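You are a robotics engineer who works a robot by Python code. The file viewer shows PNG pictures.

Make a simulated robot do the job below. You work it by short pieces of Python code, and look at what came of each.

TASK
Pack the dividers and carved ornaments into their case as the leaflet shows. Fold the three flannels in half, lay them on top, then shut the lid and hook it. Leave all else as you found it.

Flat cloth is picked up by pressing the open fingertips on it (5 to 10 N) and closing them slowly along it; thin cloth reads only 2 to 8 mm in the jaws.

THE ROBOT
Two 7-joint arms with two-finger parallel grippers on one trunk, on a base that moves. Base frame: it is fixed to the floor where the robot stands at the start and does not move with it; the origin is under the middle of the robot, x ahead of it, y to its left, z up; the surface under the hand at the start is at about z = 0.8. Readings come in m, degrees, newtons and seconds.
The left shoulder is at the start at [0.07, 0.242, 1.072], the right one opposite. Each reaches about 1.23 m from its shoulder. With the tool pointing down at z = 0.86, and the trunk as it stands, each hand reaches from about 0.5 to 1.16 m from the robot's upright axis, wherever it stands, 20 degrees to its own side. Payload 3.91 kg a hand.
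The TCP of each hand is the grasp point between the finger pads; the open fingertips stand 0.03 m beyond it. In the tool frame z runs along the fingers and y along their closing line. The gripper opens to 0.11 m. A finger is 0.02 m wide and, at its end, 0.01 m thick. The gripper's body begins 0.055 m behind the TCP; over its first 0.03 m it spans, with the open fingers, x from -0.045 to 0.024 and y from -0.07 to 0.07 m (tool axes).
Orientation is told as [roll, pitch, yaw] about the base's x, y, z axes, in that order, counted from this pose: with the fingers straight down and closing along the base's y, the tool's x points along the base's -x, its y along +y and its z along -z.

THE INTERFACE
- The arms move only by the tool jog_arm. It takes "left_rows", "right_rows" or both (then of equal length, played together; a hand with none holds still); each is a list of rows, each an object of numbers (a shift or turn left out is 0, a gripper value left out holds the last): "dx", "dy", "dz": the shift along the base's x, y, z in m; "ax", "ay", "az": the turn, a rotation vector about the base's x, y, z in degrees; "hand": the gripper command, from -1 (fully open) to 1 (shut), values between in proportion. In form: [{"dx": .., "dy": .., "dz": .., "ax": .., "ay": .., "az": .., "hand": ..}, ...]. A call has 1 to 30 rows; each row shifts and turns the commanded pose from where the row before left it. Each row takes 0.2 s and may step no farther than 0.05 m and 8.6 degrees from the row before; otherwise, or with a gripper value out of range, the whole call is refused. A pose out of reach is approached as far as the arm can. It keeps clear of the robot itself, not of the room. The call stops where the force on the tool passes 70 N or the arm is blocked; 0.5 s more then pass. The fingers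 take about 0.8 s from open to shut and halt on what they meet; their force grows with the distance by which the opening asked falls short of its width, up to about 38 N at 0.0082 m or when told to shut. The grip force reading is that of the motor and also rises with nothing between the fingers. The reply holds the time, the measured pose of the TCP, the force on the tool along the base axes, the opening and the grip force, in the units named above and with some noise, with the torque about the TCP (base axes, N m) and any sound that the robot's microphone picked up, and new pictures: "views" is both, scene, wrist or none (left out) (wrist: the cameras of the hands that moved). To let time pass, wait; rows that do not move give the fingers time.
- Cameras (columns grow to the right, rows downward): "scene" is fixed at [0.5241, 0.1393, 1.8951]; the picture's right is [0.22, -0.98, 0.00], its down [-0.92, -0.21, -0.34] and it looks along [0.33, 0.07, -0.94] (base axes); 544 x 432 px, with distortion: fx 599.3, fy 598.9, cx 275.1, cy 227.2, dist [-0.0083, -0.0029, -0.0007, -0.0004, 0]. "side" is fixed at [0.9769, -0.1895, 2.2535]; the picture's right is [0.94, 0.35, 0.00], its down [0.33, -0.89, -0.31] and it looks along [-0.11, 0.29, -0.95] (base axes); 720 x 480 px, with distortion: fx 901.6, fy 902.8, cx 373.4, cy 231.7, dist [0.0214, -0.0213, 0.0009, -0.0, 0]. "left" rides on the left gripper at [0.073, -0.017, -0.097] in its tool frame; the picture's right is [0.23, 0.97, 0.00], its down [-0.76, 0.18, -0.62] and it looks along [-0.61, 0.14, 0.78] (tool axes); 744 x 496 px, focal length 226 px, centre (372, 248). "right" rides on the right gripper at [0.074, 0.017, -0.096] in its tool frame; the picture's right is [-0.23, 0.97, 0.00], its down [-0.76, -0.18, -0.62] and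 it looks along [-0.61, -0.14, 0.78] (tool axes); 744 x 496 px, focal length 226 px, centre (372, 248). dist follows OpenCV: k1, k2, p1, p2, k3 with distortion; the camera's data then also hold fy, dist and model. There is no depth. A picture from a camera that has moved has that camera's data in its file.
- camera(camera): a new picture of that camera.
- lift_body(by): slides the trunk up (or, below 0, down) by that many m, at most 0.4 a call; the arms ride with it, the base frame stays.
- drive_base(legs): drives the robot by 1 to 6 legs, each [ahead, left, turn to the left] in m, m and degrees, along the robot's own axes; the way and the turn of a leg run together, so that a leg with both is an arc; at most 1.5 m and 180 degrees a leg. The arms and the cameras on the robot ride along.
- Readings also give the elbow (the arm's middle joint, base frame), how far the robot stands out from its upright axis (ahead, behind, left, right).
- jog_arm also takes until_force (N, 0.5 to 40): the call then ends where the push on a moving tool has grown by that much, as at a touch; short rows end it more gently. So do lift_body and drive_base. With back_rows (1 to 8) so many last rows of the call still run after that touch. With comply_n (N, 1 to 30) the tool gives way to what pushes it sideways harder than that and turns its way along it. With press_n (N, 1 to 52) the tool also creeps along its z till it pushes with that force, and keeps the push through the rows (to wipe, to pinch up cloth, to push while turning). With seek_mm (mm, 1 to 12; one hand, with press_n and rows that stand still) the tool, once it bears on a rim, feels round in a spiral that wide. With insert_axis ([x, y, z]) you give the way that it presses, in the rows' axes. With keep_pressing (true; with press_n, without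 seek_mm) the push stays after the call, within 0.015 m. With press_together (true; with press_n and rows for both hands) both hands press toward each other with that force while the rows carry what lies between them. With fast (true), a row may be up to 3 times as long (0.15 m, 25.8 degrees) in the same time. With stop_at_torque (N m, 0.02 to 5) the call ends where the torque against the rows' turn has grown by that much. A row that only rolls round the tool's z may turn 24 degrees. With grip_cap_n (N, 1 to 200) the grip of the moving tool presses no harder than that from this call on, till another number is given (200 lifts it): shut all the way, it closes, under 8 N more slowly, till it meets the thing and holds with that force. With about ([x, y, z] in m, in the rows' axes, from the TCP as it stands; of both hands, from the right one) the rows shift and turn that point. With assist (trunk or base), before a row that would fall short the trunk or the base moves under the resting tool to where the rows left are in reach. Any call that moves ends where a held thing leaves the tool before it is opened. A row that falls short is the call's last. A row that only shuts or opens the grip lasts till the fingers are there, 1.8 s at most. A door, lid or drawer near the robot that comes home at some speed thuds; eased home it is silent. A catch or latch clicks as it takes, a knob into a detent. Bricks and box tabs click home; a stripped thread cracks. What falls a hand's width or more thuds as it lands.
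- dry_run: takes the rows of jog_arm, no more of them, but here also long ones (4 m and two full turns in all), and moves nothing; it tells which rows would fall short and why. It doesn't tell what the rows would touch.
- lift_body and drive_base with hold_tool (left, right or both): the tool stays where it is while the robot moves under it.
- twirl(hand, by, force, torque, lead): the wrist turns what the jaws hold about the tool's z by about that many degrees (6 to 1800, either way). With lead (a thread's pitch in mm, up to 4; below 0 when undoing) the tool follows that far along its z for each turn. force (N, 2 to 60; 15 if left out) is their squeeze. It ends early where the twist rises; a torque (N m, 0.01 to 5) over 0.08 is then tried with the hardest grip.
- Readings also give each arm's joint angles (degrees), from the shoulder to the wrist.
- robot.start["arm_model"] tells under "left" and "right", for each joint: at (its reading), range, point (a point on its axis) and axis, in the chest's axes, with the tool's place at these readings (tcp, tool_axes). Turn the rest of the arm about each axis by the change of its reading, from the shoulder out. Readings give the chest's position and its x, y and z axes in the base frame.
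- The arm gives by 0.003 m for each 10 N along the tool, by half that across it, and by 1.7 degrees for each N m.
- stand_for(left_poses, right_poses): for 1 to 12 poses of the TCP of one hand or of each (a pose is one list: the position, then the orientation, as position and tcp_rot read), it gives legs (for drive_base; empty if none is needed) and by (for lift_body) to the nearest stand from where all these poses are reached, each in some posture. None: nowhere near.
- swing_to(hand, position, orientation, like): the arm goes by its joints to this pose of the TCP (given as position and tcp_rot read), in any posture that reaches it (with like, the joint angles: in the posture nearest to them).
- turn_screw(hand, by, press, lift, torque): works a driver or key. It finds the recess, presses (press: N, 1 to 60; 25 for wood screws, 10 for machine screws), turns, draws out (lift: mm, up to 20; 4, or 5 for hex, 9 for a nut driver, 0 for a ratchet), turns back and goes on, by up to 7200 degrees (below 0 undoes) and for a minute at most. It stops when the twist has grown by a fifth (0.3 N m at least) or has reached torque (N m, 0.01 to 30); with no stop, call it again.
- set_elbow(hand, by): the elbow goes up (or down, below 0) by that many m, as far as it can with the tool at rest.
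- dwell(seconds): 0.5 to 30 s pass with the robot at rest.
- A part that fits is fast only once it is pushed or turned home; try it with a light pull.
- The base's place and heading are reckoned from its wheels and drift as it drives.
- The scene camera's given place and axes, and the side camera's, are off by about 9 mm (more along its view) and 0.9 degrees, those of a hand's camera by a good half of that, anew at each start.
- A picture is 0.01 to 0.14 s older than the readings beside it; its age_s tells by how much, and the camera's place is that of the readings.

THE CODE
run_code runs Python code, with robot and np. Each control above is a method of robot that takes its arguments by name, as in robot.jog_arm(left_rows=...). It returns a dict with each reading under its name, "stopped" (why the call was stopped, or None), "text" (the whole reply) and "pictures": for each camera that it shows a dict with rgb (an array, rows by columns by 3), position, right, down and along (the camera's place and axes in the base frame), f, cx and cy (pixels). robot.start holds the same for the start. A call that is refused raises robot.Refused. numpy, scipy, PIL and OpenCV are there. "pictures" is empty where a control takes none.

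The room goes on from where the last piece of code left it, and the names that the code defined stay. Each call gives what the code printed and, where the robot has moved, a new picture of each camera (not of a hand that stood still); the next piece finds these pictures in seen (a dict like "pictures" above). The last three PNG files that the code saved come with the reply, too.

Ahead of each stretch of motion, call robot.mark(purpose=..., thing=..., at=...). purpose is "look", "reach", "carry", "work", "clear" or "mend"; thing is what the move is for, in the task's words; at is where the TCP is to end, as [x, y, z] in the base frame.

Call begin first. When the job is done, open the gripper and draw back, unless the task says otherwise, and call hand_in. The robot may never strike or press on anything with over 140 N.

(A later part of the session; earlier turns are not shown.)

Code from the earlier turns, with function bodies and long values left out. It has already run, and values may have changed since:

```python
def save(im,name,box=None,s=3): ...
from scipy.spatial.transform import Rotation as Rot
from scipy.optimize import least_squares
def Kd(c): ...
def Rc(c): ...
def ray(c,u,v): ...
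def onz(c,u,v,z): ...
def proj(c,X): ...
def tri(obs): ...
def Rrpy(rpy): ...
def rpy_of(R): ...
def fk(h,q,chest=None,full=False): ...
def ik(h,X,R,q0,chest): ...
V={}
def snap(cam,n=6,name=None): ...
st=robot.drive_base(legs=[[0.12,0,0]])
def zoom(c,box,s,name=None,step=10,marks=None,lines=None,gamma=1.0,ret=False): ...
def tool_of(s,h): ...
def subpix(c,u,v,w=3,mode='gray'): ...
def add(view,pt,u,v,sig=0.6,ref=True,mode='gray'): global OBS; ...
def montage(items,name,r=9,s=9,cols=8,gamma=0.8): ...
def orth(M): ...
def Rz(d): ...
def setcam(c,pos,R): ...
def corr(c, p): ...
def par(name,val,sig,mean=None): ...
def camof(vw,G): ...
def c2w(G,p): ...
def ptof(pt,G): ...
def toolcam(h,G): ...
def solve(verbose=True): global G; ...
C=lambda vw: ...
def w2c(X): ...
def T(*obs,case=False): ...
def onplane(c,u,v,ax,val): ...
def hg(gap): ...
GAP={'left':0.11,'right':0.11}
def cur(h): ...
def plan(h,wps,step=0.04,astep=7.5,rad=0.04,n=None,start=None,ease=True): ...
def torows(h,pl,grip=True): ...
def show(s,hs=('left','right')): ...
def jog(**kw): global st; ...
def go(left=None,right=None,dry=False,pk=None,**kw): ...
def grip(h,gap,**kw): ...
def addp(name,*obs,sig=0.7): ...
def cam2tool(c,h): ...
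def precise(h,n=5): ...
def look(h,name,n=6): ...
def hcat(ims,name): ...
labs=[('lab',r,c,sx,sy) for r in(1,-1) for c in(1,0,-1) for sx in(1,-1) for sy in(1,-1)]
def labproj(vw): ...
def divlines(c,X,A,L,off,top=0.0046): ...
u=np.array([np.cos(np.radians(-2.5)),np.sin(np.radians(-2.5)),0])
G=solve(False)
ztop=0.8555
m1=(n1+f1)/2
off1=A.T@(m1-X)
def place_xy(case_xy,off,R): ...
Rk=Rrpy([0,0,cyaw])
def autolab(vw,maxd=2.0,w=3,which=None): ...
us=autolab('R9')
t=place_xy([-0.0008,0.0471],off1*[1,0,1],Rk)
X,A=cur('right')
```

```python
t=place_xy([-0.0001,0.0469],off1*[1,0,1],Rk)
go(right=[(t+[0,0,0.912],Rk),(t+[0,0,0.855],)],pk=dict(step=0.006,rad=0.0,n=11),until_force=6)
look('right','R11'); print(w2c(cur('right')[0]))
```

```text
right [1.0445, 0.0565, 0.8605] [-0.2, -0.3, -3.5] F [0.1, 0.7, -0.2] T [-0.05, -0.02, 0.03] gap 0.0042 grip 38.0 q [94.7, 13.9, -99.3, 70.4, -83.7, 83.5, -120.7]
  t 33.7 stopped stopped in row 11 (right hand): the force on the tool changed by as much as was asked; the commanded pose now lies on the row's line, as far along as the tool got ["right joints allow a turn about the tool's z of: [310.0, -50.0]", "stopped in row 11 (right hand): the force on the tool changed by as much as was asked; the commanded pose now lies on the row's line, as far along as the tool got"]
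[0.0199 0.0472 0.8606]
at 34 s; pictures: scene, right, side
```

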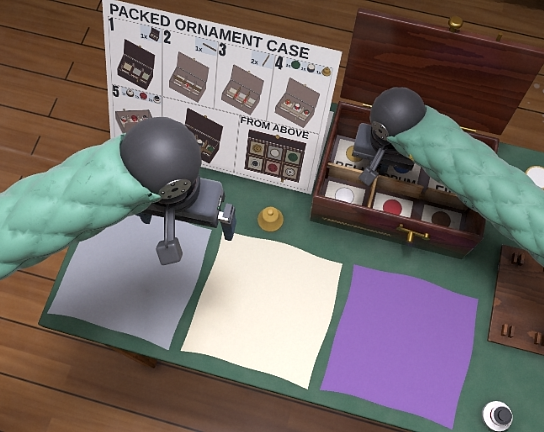

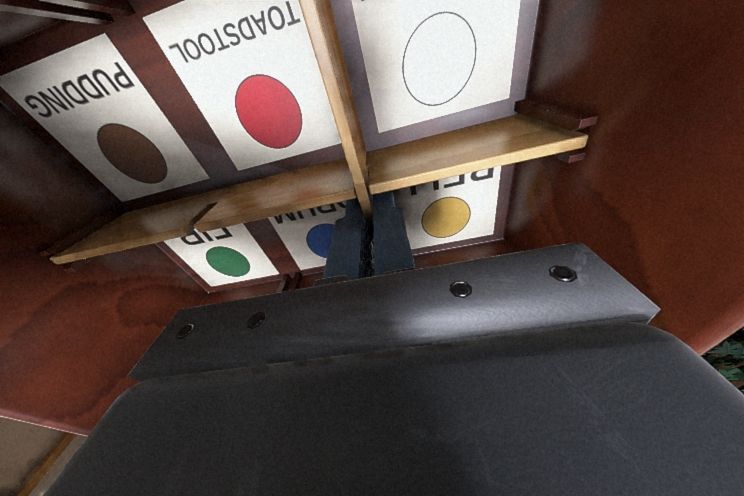

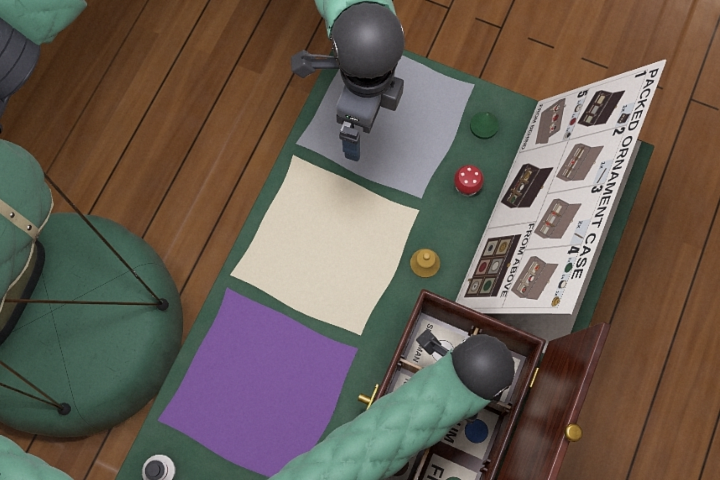

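```python
CMD={h:cur(h) for h in('left','right')}
def jog(**kw):
    global st
    r=robot.jog_arm(**kw); st={**st,**r}
    for h in('left','right'):
        rows=kw.get(h+'_rows') or []
        if not rows: continue
        p,R=CMD[h]; tr=[(p,R)]
        for row in rows:
            if 'hand' in row: GAP[h]=0.11*(1-row['hand'])/2
            p=p+[row.get('dx',0),row.get('dy',0),row.get('dz',0)]
            R=Rot.from_rotvec(np.radians([row.get('ax',0),row.get('ay',0),row.get('az',0)])).as_matrix()@R; tr.append((p,R))
        X,A=cur(h)
        if r['stopped'] or any(k in kw for k in('press_n','comply_n','about')) or np.linalg.norm(X-p)>0.004: CMD[h]=(X,A)
        else:
            k=0.3 if np.linalg.norm(tr[0][0]-p)>0.003 else 0.0
            CMD[h]=(p+k*(X-p),Rot.from_rotvec(k*Rot.from_matrix(A@R.T).as_rotvec()).as_matrix()@R)
    show(st,[h for h in('left','right') if kw.get(h+'_rows')]); return r
_plan=plan
def plan(h,wps,start=None,**kw): return _plan(h,wps,start=start if start is not None else CMD[h],**kw)
def show(s,hs=('left','right')):
    for h in hs:
        print(h,s[h+'_position'],s[h+'_tcp_rot'],'F',s[h+'_wrist_force'],'T',s[h+'_wrist_torque'],'gap',s[h+'_finger_gap'],'grip',s[h+'_grasp_force'],'q',s[h+'_joint angles'])
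    known=('left_','right_','t:','trunk','robot x','stands','chest','right joints allow','left joints allow','stopped in')
    ex=[l for l in s['text'].split('\n') if not l.startswith(known)]
    print('  t',s['t'],'stopped',s['stopped'],ex)
for vw in('R9','R10','R11'):
    for l,p,e in autolab(vw):
        if np.abs(e).max()>0.002: add(vw,l,p[0],p[1],0.5,ref=False)
G=solve(False); print(G['case'],G['right'])
n2=onz(C('R2'),131.3,71.8,ztop); f2=onz(C('R2'),281.3,283.3,ztop); print(n2,f2,G['p_s2near'],G['p_s2far'])
n1=onz(C('R2'),223.3,39.3,ztop); f1=onz(C('R7'),390.3,255.5,ztop); print((n1+f1)/2,m1)
m2=np.array([0.8568,-0.3500,ztop]); g2=m2+0.02*u
X,A=cur('right')
robot.mark(purpose='clear',thing='first short divider',at=[X[0],X[1],0.97])
grip('right',0.028)
robot.mark(purpose='reach',thing='second short divider',at=[g2[0],g2[1],0.861])
go(right=[([X[0],X[1],0.985],),([g2[0]+0.01,g2[1]+0.02,0.985],[0,0,-2.7]),([g2[0],g2[1],0.92],)],pk=dict(rad=[0.035,0.035]))
look('right','R12')
pr=proj(C('R12'),[G['p_s2far'],m2+0.092*u,m2-0.06*u]); print(pr)
zoom(V['R12'],(290,0,470,300),4.5,'a.png',marks=pr,gamma=0.7)
```

```text
[ 1.022   0.0105 -3.1348  0.8048] [ 0.0002  0.006   0.0066  0.4874 -0.0194 -0.489 ]
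[ 0.7647 -0.3456  0.8555] [ 0.9482 -0.3554  0.8555] [ 0.7647 -0.3454  0.8557] [ 0.9479 -0.3547  0.8563]
[ 0.8597 -0.2901  0.8555] [ 0.8596 -0.2901  0.8555]
right [1.0452, 0.0557, 0.861] [-0.3, -0.3, -3.4] F [-0.2, 0.1, 0.0] T [-0.01, -0.03, 0.01] gap 0.0282 grip 0.1 q [94.7, 13.9, -99.3, 70.2, -83.7, 83.6, -120.8]
  t 34.9 stopped None []
right [0.8773, -0.3512, 0.9198] [0.2, 0.1, -2.5] F [0.1, 0.2, -0.1] T [-0.02, 0.01, 0.01] gap 0.0282 grip 0.1 q [100.5, 59.1, -98.5, 105.7, -84.9, 88.6, -131.3]
  t 39.2 stopped None []
[[388.7697 253.1463]
 [389.6945 253.0769]
 [334.8212  32.8387]]
at 39 s; pictures: scene, right, side, a.png
```

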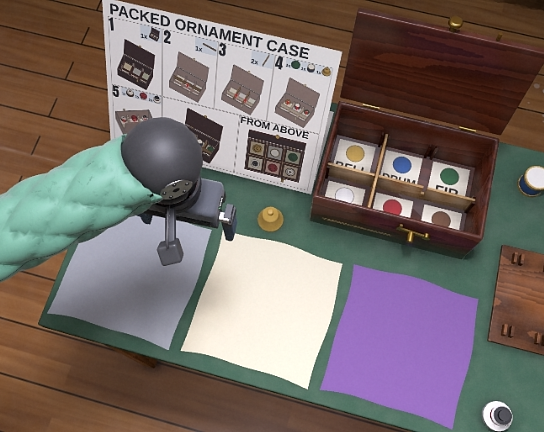

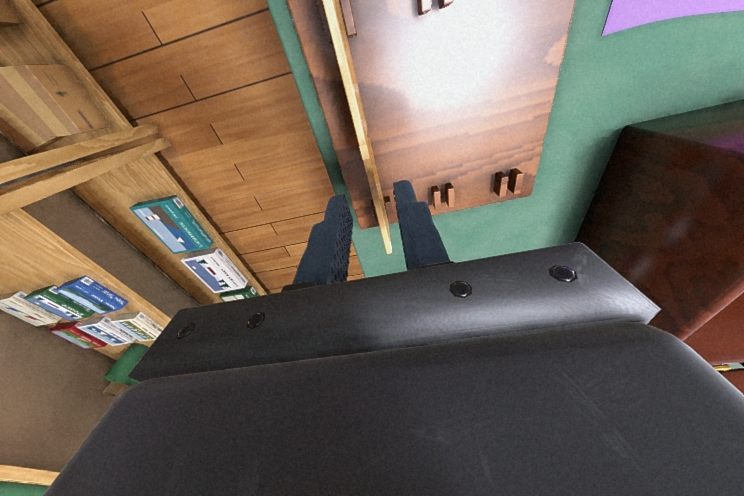

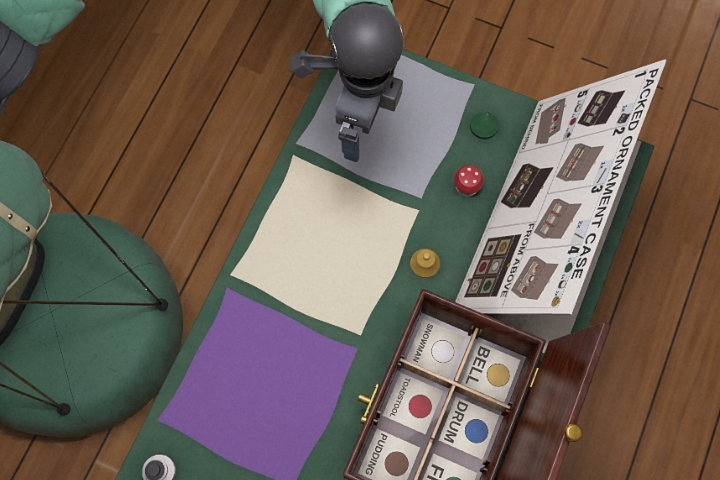

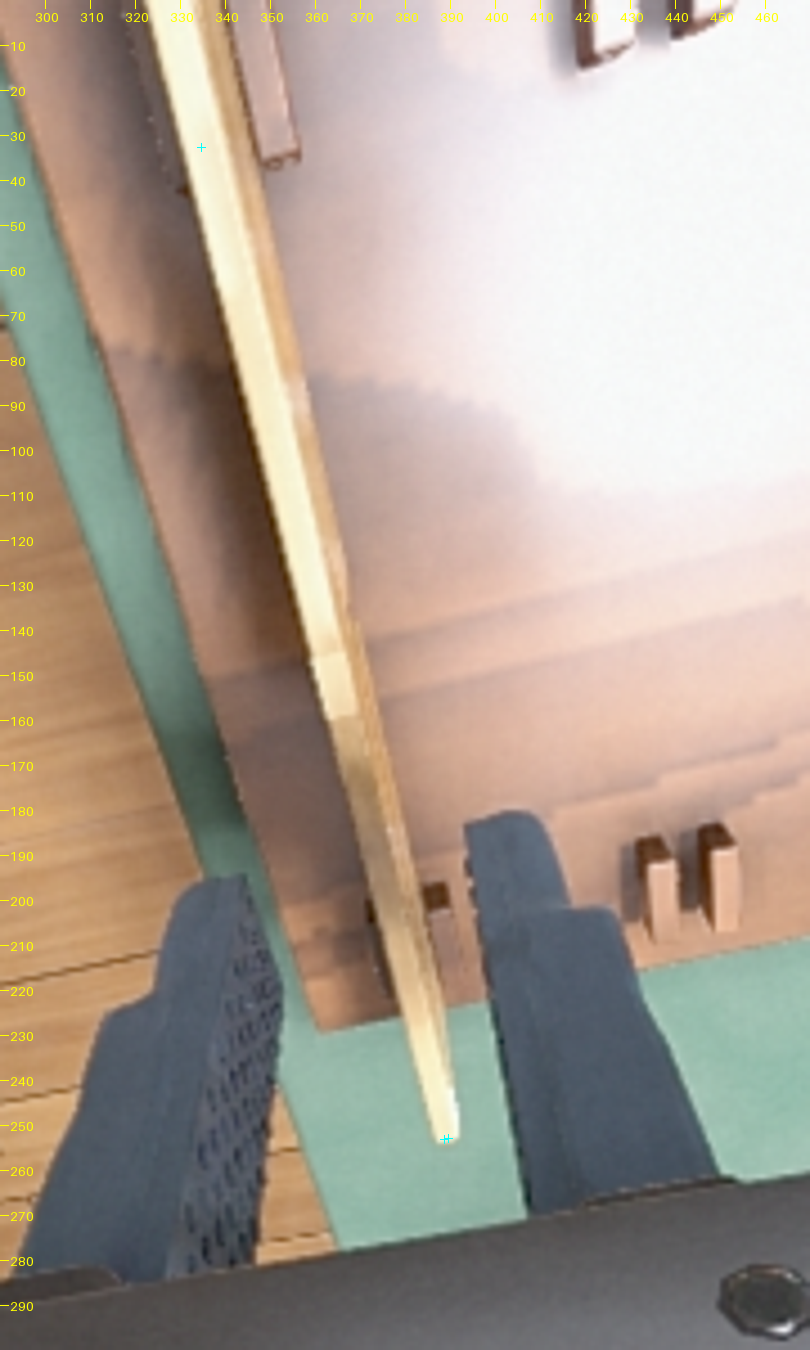

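```python
f2=onz(C('R12'),389.3,253.8,ztop); m2=(n2+f2)/2; print(f2,m2,np.linalg.norm(f2-n2))
g2=m2+0.02*u
go(right=[([g2[0],g2[1],0.861],[0,0,-2.7],0.02)],pk=dict(step=0.025))
grip('right',0)
X,A=cur('right'); off2=A.T@(m2-X); print('mid in tool',off2)
cx,cy,cyaw,zf=G['case']; Rk=Rrpy([0,0,cyaw]); t=place_xy([0,-0.0473],off2*[1,0,1],Rk); print(t)
robot.mark(purpose='carry',thing='second short divider',at=[t[0],t[1],0.861])
go(right=[([X[0],X[1],0.995],),(t+[0,0,1.005],Rk),(t+[0,0,0.988],)],pk=dict(rad=[0.045,0.015]))
look('right','R13'); snap('scene',8,'S13'); snap('side',8,'D13')
X,A=cur('right'); print(w2c(X+A@(off2*[1,0,1])),rpy_of(A))
for l,p,e in autolab('R13'): print(l,p,e)
hcat([zoom(V['S13'],(405,130,465,230),10,gamma=0.7,lines=divlines(C('S13'),X,A,0.184,off2[0]),ret=True),zoom(V['S13'],(405,130,465,230),10,gamma=0.7,ret=True)],'b.png')
```

```text
[ 0.9495 -0.3546  0.8555] [ 0.8571 -0.3501  0.8555] 0.18501981526149658
right [0.8776, -0.3518, 0.8613] [0.3, 0.2, -2.5] F [-0.3, 0.2, -0.4] T [-0.03, -0.04, 0.02] gap 0.0211 grip 0.1 q [97.3, 59.0, -100.8, 105.7, -87.7, 84.2, -131.2]
  t 40.3 stopped None []
right [0.8773, -0.351, 0.8611] [0.3, 0.2, -2.5] F [-0.1, 0.2, 0.1] T [-0.01, -0.02, 0.01] gap 0.0042 grip 37.8 q [97.2, 58.9, -100.8, 105.7, -87.7, 84.2, -131.1]
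  t 41.1 stopped None []
mid in tool [0.0202 0.     0.0057]
[ 1.0397 -0.0378  0.    ]
right [1.0396, -0.038, 0.9884] [0.1, 0.2, -3.0] F [0.1, 0.0, -0.3] T [0.0, 0.0, 0.01] gap 0.0042 grip 37.8 q [101.7, 22.4, -96.2, 75.1, -79.3, 90.8, -124.7]
  t 44.4 stopped None []
[-0.0002 -0.0475  0.9829] [ 0.088  0.207 -2.963]
('lab', 1, 1, 1, 1) [529.9804 158.2263] [ 0.3613 -0.4745]
('lab', 1, 0, 1, -1) [390.611  189.1604] [ 0.3825 -0.5293]
('lab', 1, 0, -1, -1) [378.9093 129.4347] [0.8083 1.0304]
('lab', 1, -1, 1, 1) [373.8793 193.3244] [ 0. -0.]
('lab', 1, -1, 1, -1) [321.5684 204.7144] [ 0.5448 -0.3607]
('lab', -1, 1, 1, 1) [550.1941  56.1708] [ 0.584 -0.546]
('lab', -1, 0, 1, 1) [446.3925  85.0038] [ 0.6756 -0.5924]
at 44 s; pictures: scene, right, side, b.png
```

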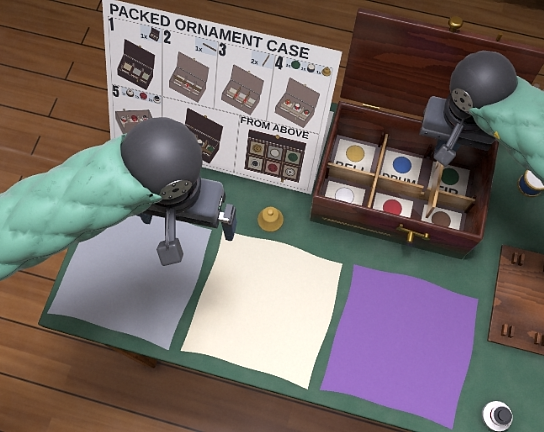

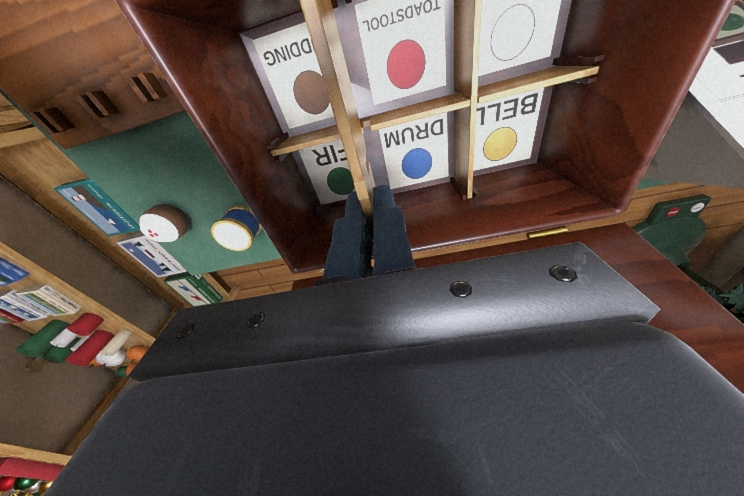

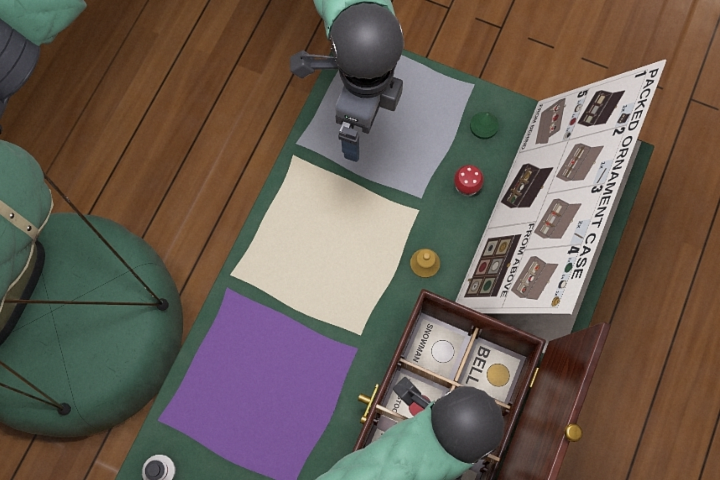

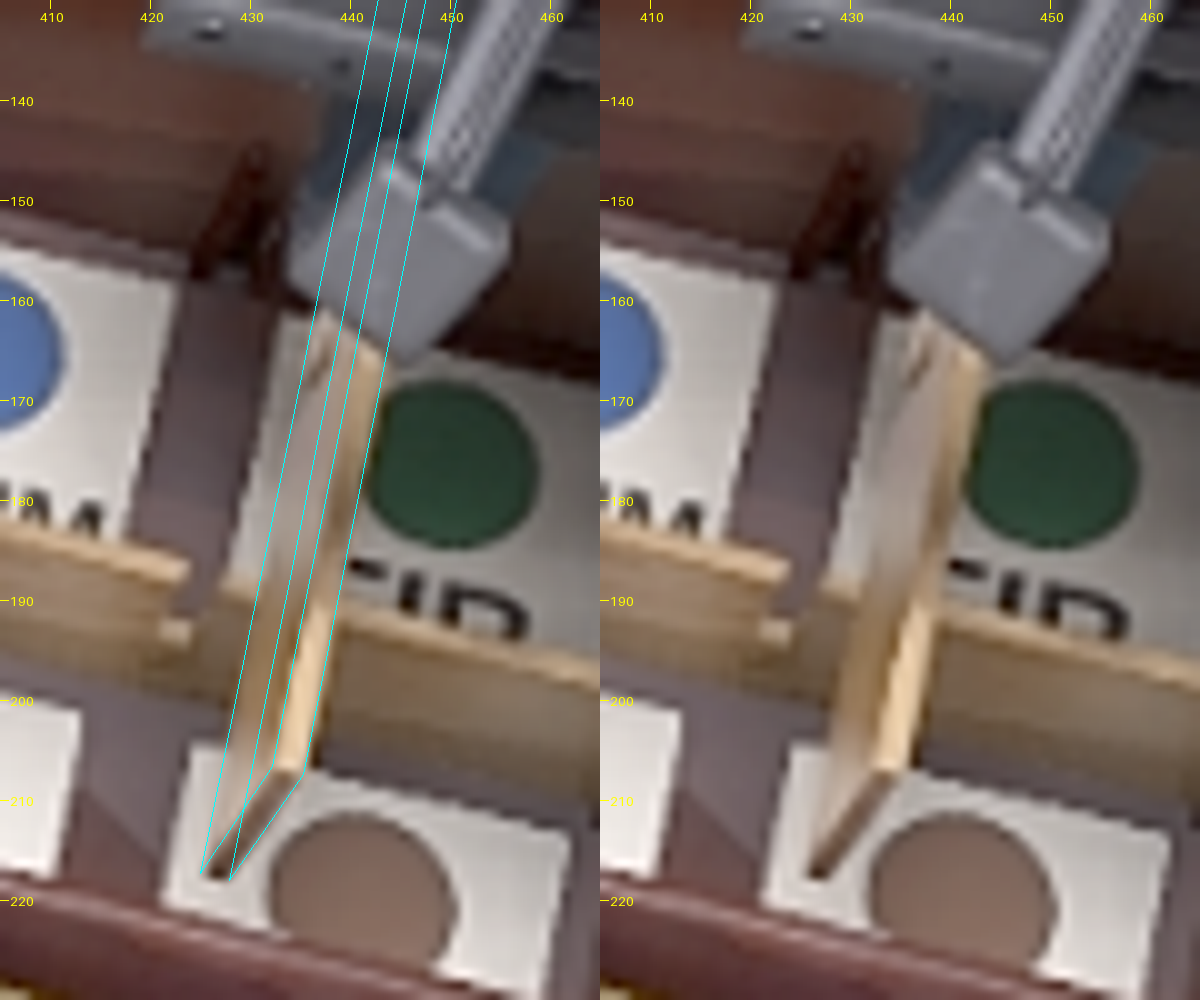

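```python
t=place_xy([0.0,-0.0471],off2*[1,0,1],Rk)
go(right=[(t+[0,0,0.980],Rk),(t+[0,0,0.855],)],pk=dict(step=0.01,rad=0.002),until_force=6)
look('right','R14'); print(w2c(cur('right')[0]))
```

```text
right [1.0401, -0.0366, 0.8609] [0.0, 0.2, -2.9] F [0.7, 0.9, 2.0] T [0.0, -0.23, 0.07] gap 0.0042 grip 38.3 q [94.9, 22.5, -99.1, 76.3, -84.1, 83.6, -123.9]
  t 50.4 stopped stopped in row 15 (right hand): the force on the tool changed by as much as was asked; the commanded pose now lies on the row's line, as far along as the tool got []
[ 0.0206 -0.0461  0.861 ]
at 50 s; pictures: scene, right, side
```

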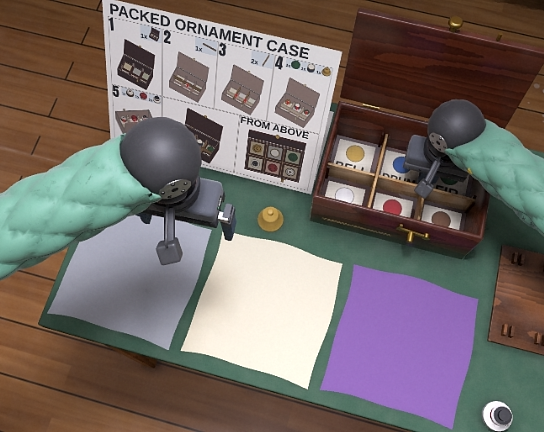

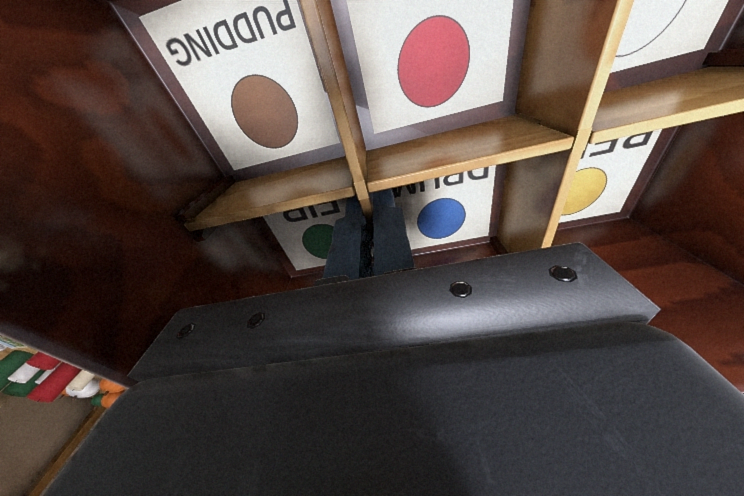

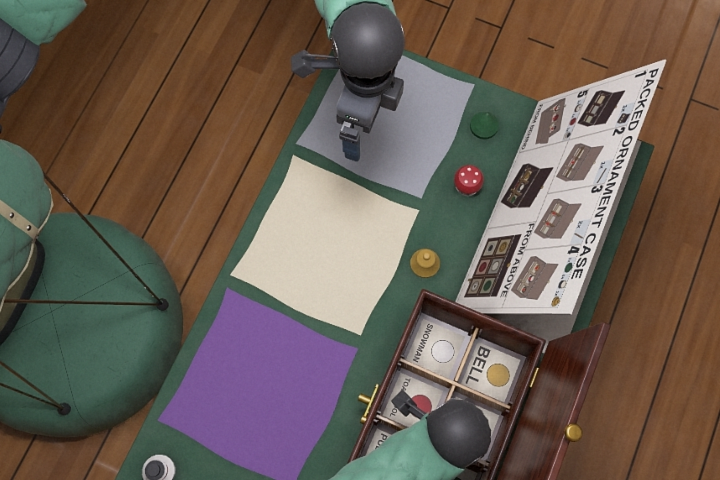

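```python
hcat([zoom(V['R13'],(125,185,275,265),9,gamma=0.8,ret=True)],'a.png')
hcat([zoom(V['R9'],(70,200,200,275),6,gamma=0.8,ret=True),zoom(V['R1'],(395,225,495,275),6,gamma=0.8,ret=True)],'b.png')
hcat([zoom(V['S1'],(475,395,520,432),10,gamma=0.9,ret=True),zoom(V['D1'],(135,448,180,480),10,gamma=0.9,ret=True),zoom(V['R0'],(470,0,550,50),6,gamma=1.2,ret=True)],'c.png')
```

```text
at 50 s; pictures: a.png, b.png, c.png
```

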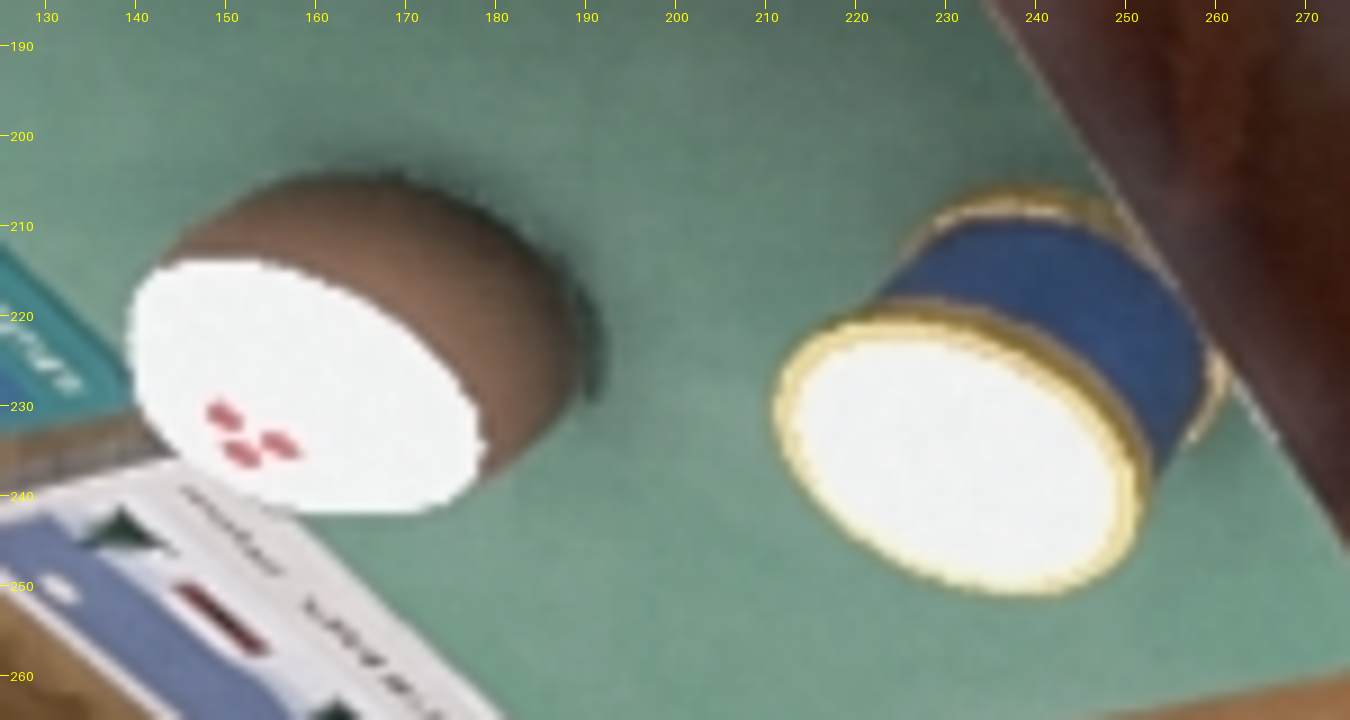

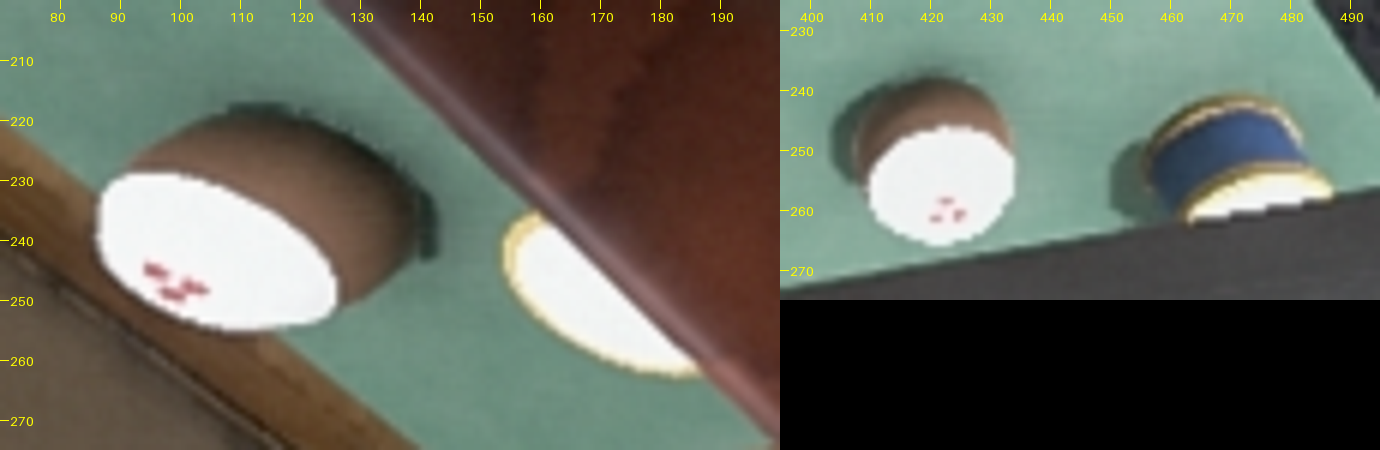

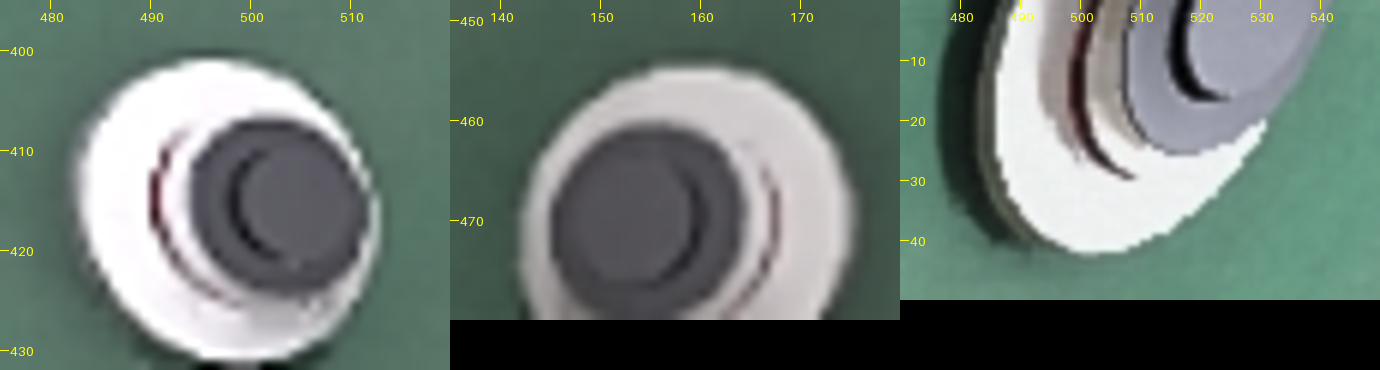

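```python
def fitcirc(obs,x0):
    def f(p):
        o=[]
        for vw,pts in obs.items():
            c=C(vw)
            for a,b in pts:
                X=onz(c,a,b,p[2]); o.append((np.hypot(X[0]-p[0],X[1]-p[1])-p[3])*1000)
        return o
    s=least_squares(f,x0,x_scale=0.001); return s.x,np.round(np.std(s.fun),2)
print('drum top',fitcirc({'R13':[(210.7,230),(225,220.5),(251.8,240),(238,251.2),(220,244),(243,227)],'S1':[(524.3,177),(536,165.7),(540,190)],'R9':[(153.7,243),(182,263),(163,256)]},[1.09,-0.24,0.835,0.025]))
print('pud berries',T(('R13',152.6,233.7),('R9',99,247.2),('R1',422.7,260)))
print('pud icing',fitcirc({'R13':[(150,213.7),(165,218),(178.7,233),(174,241),(141.5,216)],'R9':[(96,228.5),(113,233.5),(126,248)],'R1':[(423,245.8),(409.8,256),(434,254)]},[1.06,-0.34,0.825,0.022]))
print('snow brim',fitcirc({'S1':[(493.8,414.5),(502,406.7),(503.5,424.6),(511.7,416)],'D1':[(164.6,469),(155,460.2),(145.1,470)],'R0':[(507.5,14),(517,25.6),(530,21)]},[0.63,-0.2,0.84,0.016]))
print('snow hat',fitcirc({'S1':[(499,415),(504.5,409.5),(505,421)],'D1':[(158.7,470),(153,463.5),(153,476.3)],'R0':[(517.7,6),(525,16)]},[0.63,-0.2,0.845,0.01]))
print('snow body',fitcirc({'S1':[(482.8,413),(496,400.8),(499,431),(513,417)],'D1':[(175.2,469),(160,454.4),(141.8,472)],'R0':[(485.5,15),(503,42.3),(520,35)]},[0.63,-0.2,0.81,0.025]))
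print('fir skirt',fitcirc({'D1':[(470.3,124),(484,137),(498,125),(484,112)],'S0':[(124.5,185),(136.5,196),(149.3,184),(138,173)],'L0':[(411,265),(421,258),(430.8,264)],'L1':[(428,225),(441,215.3)]},[0.93,0.515,0.807,0.024]))
print('toad rim',fitcirc({'D1':[(454,180),(469,193.7),(483.4,179),(469,164.7)],'S0':[(180.2,188),(193,201.3),(206,188),(193,175.7)],'L0':[(363.4,265),(375,256),(385,265)],'L1':[(375.3,223),(388,211),(399.8,222)]},[0.937,0.398,0.825,0.024]))
print('bell base',fitcirc({'D1':[(410,262.5),(425,277.2),(440,263)],'S0':[(257.4,219),(270.5,231.4),(283.4,219)],'L0':[(297.3,238),(308,230),(320,240)],'L1':[(298.8,188),(310,178.5),(324.8,192)]},[0.915,0.24,0.8,0.024]))
print('bell shoulder',fitcirc({'D1':[(416.7,258.5),(425.7,267.6),(435,258.5)],'S0':[(262.4,214.5),(270.3,222),(278.3,214.5)],'L0':[(298.3,246),(305.5,241),(313.2,247.5)],'L1':[(300.3,196.5),(308.5,189.3),(317.8,198)]},[0.915,0.24,0.827,0.015]))
def circ(p,n=40):
    a=np.linspace(0,2*np.pi,n); return np.c_[p[0]+p[3]*np.cos(a),p[1]+p[3]*np.sin(a),np.full(n,p[2])]
```

```text
drum top (array([ 1.0941, -0.2473,  0.8385,  0.0253]), np.float64(0.49))
pud berries (array([ 1.0602, -0.3435,  0.8385]), [[-0.2, -0.1], [0.2, -0.0], [0.0, 0.1]])
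pud icing (array([ 1.06  , -0.3428,  0.8261,  0.0226]), np.float64(0.38))
snow brim (array([ 0.6407, -0.2224,  0.8384,  0.0147]), np.float64(0.34))
snow hat (array([ 0.6404, -0.2229,  0.8469,  0.0092]), np.float64(0.38))
snow body (array([ 0.6409, -0.2227,  0.8138,  0.0253]), np.float64(0.47))
fir skirt (array([0.9289, 0.5138, 0.8044, 0.0246]), np.float64(0.58))
toad rim (array([0.9369, 0.3986, 0.822 , 0.0259]), np.float64(1.13))
bell base (array([0.915 , 0.24  , 0.7998, 0.0252]), np.float64(0.41))
bell shoulder (array([0.9151, 0.2398, 0.8267, 0.0156]), np.float64(0.46))
at 50 s; pictures: none, as the robot has not moved
```

```python
def boxpts(lo,hi,d=0.004):
    ax=[np.linspace(l,h,max(2,int(np.ceil((h-l)/d))+1)) for l,h in zip(lo,hi)]
    g=np.stack(np.meshgrid(*ax,indexing='ij'),-1).reshape(-1,3)
    on=np.zeros(len(g),bool)
    for k in range(3): on|=np.isclose(g[:,k],lo[k])|np.isclose(g[:,k],hi[k])
    return g[on]
_gc={}
def gpts(h,g):
    key=(h,round(g,3))
    if key in _gc: return _gc[key]
    o={}
    f=np.vstack([boxpts([-.01,g/2,0.002],[.01,g/2+.010,.03],.003),boxpts([-.011,g/2,-.066],[.011,g/2+.0148,0.002],.003)])
    o['fing']=np.vstack([f,f*[1,-1,1]])
    o['body']=boxpts([-.0245,-.052,-.105],[.0245,.052,-.055])
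    o['conn']=boxpts([-.045,-.02,-.105],[-.024,.02,-.065])
    s=1 if h=='right' else -1
    c=np.array([0.081,s*0.019,-0.107]); sp=np.random.RandomState(0).randn(300,3); sp/=np.linalg.norm(sp,axis=1)[:,None]
    o['cam']=c+sp*0.024
    o['wrist']=np.vstack([sp*0.046+[0,0,-.19],sp*0.042+[0,0,-.145]])
    _gc[key]=o; return o
def sdbox(Pp,lo,hi):
    c=(np.array(lo)+hi)/2; e=(np.array(hi)-lo)/2; q=np.abs(Pp-c)-e
    return np.linalg.norm(np.maximum(q,0),axis=1)+np.minimum(q.max(1),0)
ZR=0.9175; ZF=0.805; ZT=0.7976
HINGE=np.array([0.103,0,0.921]); LID=[100.0]
def obstacles():
    B={'wL':([-.101,.1425,ZT],[.101,.151,ZR]),'wR':([-.101,-.151,ZT],[.101,-.1425,ZR]),'wB':([.093,-.151,ZT],[.101,.151,ZR]),'wF':([-.101,-.151,ZT],[-.093,.151,ZR]),
    'floor':([-.1,-.15,0.7],[.1,.15,ZF]),'dL':([-.003,-.143,ZF],[.003,.143,.856]),'d1':([-.093,.044,ZF],[.093,.050,.856]),'d2':([-.093,-.050,ZF],[.093,-.044,.856])}
    for s in(1,-1):
        B['g%d'%s]=([-.009,min(s*.137,s*.143),ZF],[.009,max(s*.137,s*.143),.857])
        for k in(1,-1): B['g%d%d'%(s,k)]=([min(s*.087,s*.093),k*.047-.009,ZF],[max(s*.087,s*.093),k*.047+.009,.857])
    return B
OB=obstacles()
lfa,lfb,lfc=np.array([0.9826,0.1732,0.802]),np.array([1.005,0.5922,0.802]),np.array([1.1378,0.1657,1.059])
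e1=(lfb-lfa)/np.linalg.norm(lfb-lfa); e2=lfc-lfa; e2=e2-e1*(e2@e1); lfH=np.linalg.norm(e2); e2/=lfH; LFR=np.array([e1,e2,np.cross(e1,e2)])
def clear_pts(W,skip=()):
    Pc=w2c(W); o={k:sdbox(Pc,*b).min() for k,b in OB.items() if k not in skip}
    a=np.radians(LID[0]); q=Pc-HINGE; r=np.array([-np.cos(a),0,np.sin(a)]); n=np.array([np.sin(a),0,np.cos(a)])
    if 'lid' not in skip: o['lid']=sdbox(np.c_[q@r,q[:,1],q@n],[0,-.151,-.003],[.205,.151,.010]).min()
    o['leaf']=sdbox((W-lfa)@LFR.T,[0,0,-.003],[.42,lfH,.003]).min()
    if 'table' not in skip: o['table']=(W[:,2]-ZT).min()
    return o
def clearance(h,X,A,g,skip=(),top=3):
    out=[]
    for part,p in gpts(h,g).items():
        for k,d in clear_pts(X+p@A.T,skip).items(): out.append((round(d*1000,1),part,k))
    return sorted(out)[:top]
def Rtilt(yaw,pitch=0,roll=0): # tilt first (about the hand's own axes), then yaw
    return Rrpy([roll,pitch,yaw])
from scipy.optimize import minimize
def best(h,cell,yaw,pitch,roll,g,hgrip,along,shift=0):
    A=Rtilt(cyaw+yaw,pitch,roll)
    def pose(d): return c2w(G,[cell[0]+d[0],cell[1]+d[1],ZF+hgrip])-A@np.array([shift,0,along])
    def f(d): return -clearance(h,pose(d*0.001),A,g,skip=('floor','table'),top=1)[0][0]+0.05*np.linalg.norm(d)
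    s=minimize(f,[0,0],method='Nelder-Mead',options=dict(initial_simplex=[[0,0],[4,0],[0,4]],xatol=0.3,fatol=0.05))
    return np.round(s.x,1),clearance(h,pose(s.x*0.001),A,g,skip=('floor','table')),clearance(h,pose(s.x*0.001),A,g,top=1)
for yaw,pitch in((-45,-10),(-45,-15),(-45,-20),(-35,-15),(-55,-15),(-65,-15)):
    print('fir',yaw,pitch,*best('left',(0.048,-0.096),yaw,pitch,0,0.056,0.007,0.026))
for yaw,pitch,roll in((0,0,0),(0,0,-8),(0,0,-12),(30,12,0)):
    print('pud',yaw,pitch,roll,*best('right',(-0.048,-0.096),yaw,pitch,roll,0.057,0.019,0.024))
print('drum',*best('right',(0.048,0),0,0,0,0.058,0.026,0.03))
print('bell',*best('left',(0.048,0.096),0,0,0,0.02,0.0315,0.03))
```

```text
fir -45 -10 [-0.2 -0.1] [(np.float64(1.3), 'body', 'wB'), (np.float64(1.4), 'fing', 'dL'), (np.float64(2.5), 'fing', 'd2')] [(np.float64(1.3), 'body', 'wB')]
fir -45 -15 [ 3.9 -3. ] [(np.float64(2.4), 'body', 'wB'), (np.float64(2.4), 'fing', 'dL'), (np.float64(2.5), 'fing', 'd2')] [(np.float64(0.5), 'fing', 'floor')]
fir -45 -20 [ 7.6 -6.6] [(np.float64(2.8), 'fing', 'd2'), (np.float64(2.8), 'fing', 'dL'), (np.float64(2.9), 'fing', 'wB')] [(np.float64(-0.2), 'fing', 'floor')]
fir -35 -15 [ 0.1 -2.3] [(np.float64(0.1), 'body', 'wR'), (np.float64(0.1), 'fing', 'd2'), (np.float64(1.8), 'fing', 'dL')] [(np.float64(0.1), 'body', 'wR')]
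fir -55 -15 [ 1.8 -0.1] [(np.float64(-1.0), 'fing', 'dL'), (np.float64(-0.9), 'body', 'wB'), (np.float64(2.7), 'fing', 'd2')] [(np.float64(-1.0), 'fing', 'dL')]
fir -65 -15 [-1.3  0.2] [(np.float64(-2.9), 'fing', 'dL'), (np.float64(-1.9), 'body', 'wB'), (np.float64(5.7), 'fing', 'wB')] [(np.float64(-2.9), 'fing', 'dL')]
pud 0 0 0 [-0.   4.1] [(np.float64(-1.4), 'body', 'wR'), (np.float64(-1.4), 'fing', 'd2'), (np.float64(7.3), 'fing', 'wR')] [(np.float64(-1.4), 'body', 'wR')]
pud 0 0 -8 [-0.1 -4. ] [(np.float64(2.0), 'body', 'wR'), (np.float64(2.0), 'fing', 'd2'), (np.float64(2.7), 'fing', 'wR')] [(np.float64(2.0), 'body', 'wR')]
pud 0 0 -12 [ 0.4 -6.2] [(np.float64(1.3), 'fing', 'd2'), (np.float64(1.4), 'fing', 'wR'), (np.float64(5.8), 'body', 'wR')] [(np.float64(1.3), 'fing', 'd2')]
pud 30 12 0 [-0.1  1.1] [(np.float64(-1.2), 'body', 'wR'), (np.float64(-1.2), 'fing', 'd2'), (np.float64(7.0), 'fing', 'wR')] [(np.float64(-1.2), 'body', 'wR')]
drum [0. 0.] [(np.float64(3.0), 'fing', 'd1'), (np.float64(3.0), 'fing', 'd2'), (np.float64(7.7), 'conn', 'lid')] [(np.float64(3.0), 'fing', 'd1')]
bell [0. 0.] [(np.float64(4.0), 'body', 'wL'), (np.float64(8.7), 'conn', 'lid'), (np.float64(12.4), 'body', 'leaf')] [(np.float64(4.0), 'body', 'wL')]
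at 50 s; pictures: none, as the robot has not moved
```

```python
fir=np.array([0.9291,0.5143,0.8044]); drum=np.array([1.0941,-0.2473,0.8385]); pud=np.array([1.0601,-0.3431,0.8385]); snow=np.array([0.6407,-0.2226,0.847]); bell=np.array([0.915,0.240,0.8417]); toad=np.array([0.937,0.3984,0.8413])
Af=Rtilt(-48,-16)
firT=fir-Af@np.array([0,0,0.026]); firPre=firT-Af[:,2]*0.06
print(firT,firPre,clearance('left',firT,Af,0.07))
X,A=cur('right')
robot.mark(purpose='clear',thing='second short divider',at=[X[0],X[1],0.97])
grip('right',0.028)
robot.mark(purpose='reach',thing='fir (left hand) and drum (right hand)',at=firT.tolist())
Lw=[(firT-Af[:,2]*0.13,Af,0.075),(firPre,)]
Rw=[([X[0],X[1],0.985],None,0.04),([drum[0]-0.015,drum[1]+0.01,0.985],[0,0,-3],0.072),([drum[0],drum[1],0.925],)]
go(left=Lw,right=Rw,dry=True)
go(left=Lw,right=Rw,pk=dict(rad=0.035))
look('left','L15'); look('right','R15'); snap('scene',6,'S15'); snap('side',6,'D15')
zoom(V['L15'],(290,90,470,270),7,'a.png',gamma=0.7,lines=[proj(C('L15'),circ([*fir,0.0246]))],marks=proj(C('L15'),[G['p_firtip']]))
zoom(V['R15'],(290,90,470,270),5,'b.png',gamma=0.7,lines=[proj(C('R15'),circ([*drum,0.0253]))])
```

```text
[0.9243 0.5196 0.8294] [0.9132 0.5319 0.8871] [(np.float64(0.2), 'fing', 'table'), (np.float64(29.7), 'fing', 'leaf'), (np.float64(71.1), 'body', 'leaf')]
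right [1.0391, -0.0375, 0.861] [0.0, 0.2, -2.9] F [0.1, 0.4, 0.1] T [-0.05, 0.02, 0.01] gap 0.0282 grip 0.0 q [94.9, 22.6, -99.2, 76.5, -84.1, 83.7, -123.8]
  t 52.2 stopped None []
11 rows every row is in reach
left [0.912, 0.531, 0.8887] [-0.2, -16.1, -48.0] F [0.4, -0.2, 0.1] T [0.02, 0.03, -0.01] gap 0.0749 grip 0.1 q [104.1, 70.6, -106.9, 96.1, 100.7, -70.8, -24.8]
right [1.0937, -0.2479, 0.9243] [0.0, 0.0, -3.2] F [0.1, 0.2, 0.1] T [-0.03, 0.02, 0.01] gap 0.072 grip 0.2 q [97.7, 33.9, -98.0, 70.3, -83.0, 88.2, -140.9]
  t 55.6 stopped None []
at 56 s; pictures: scene, right, left, side, a.png, b.png
```

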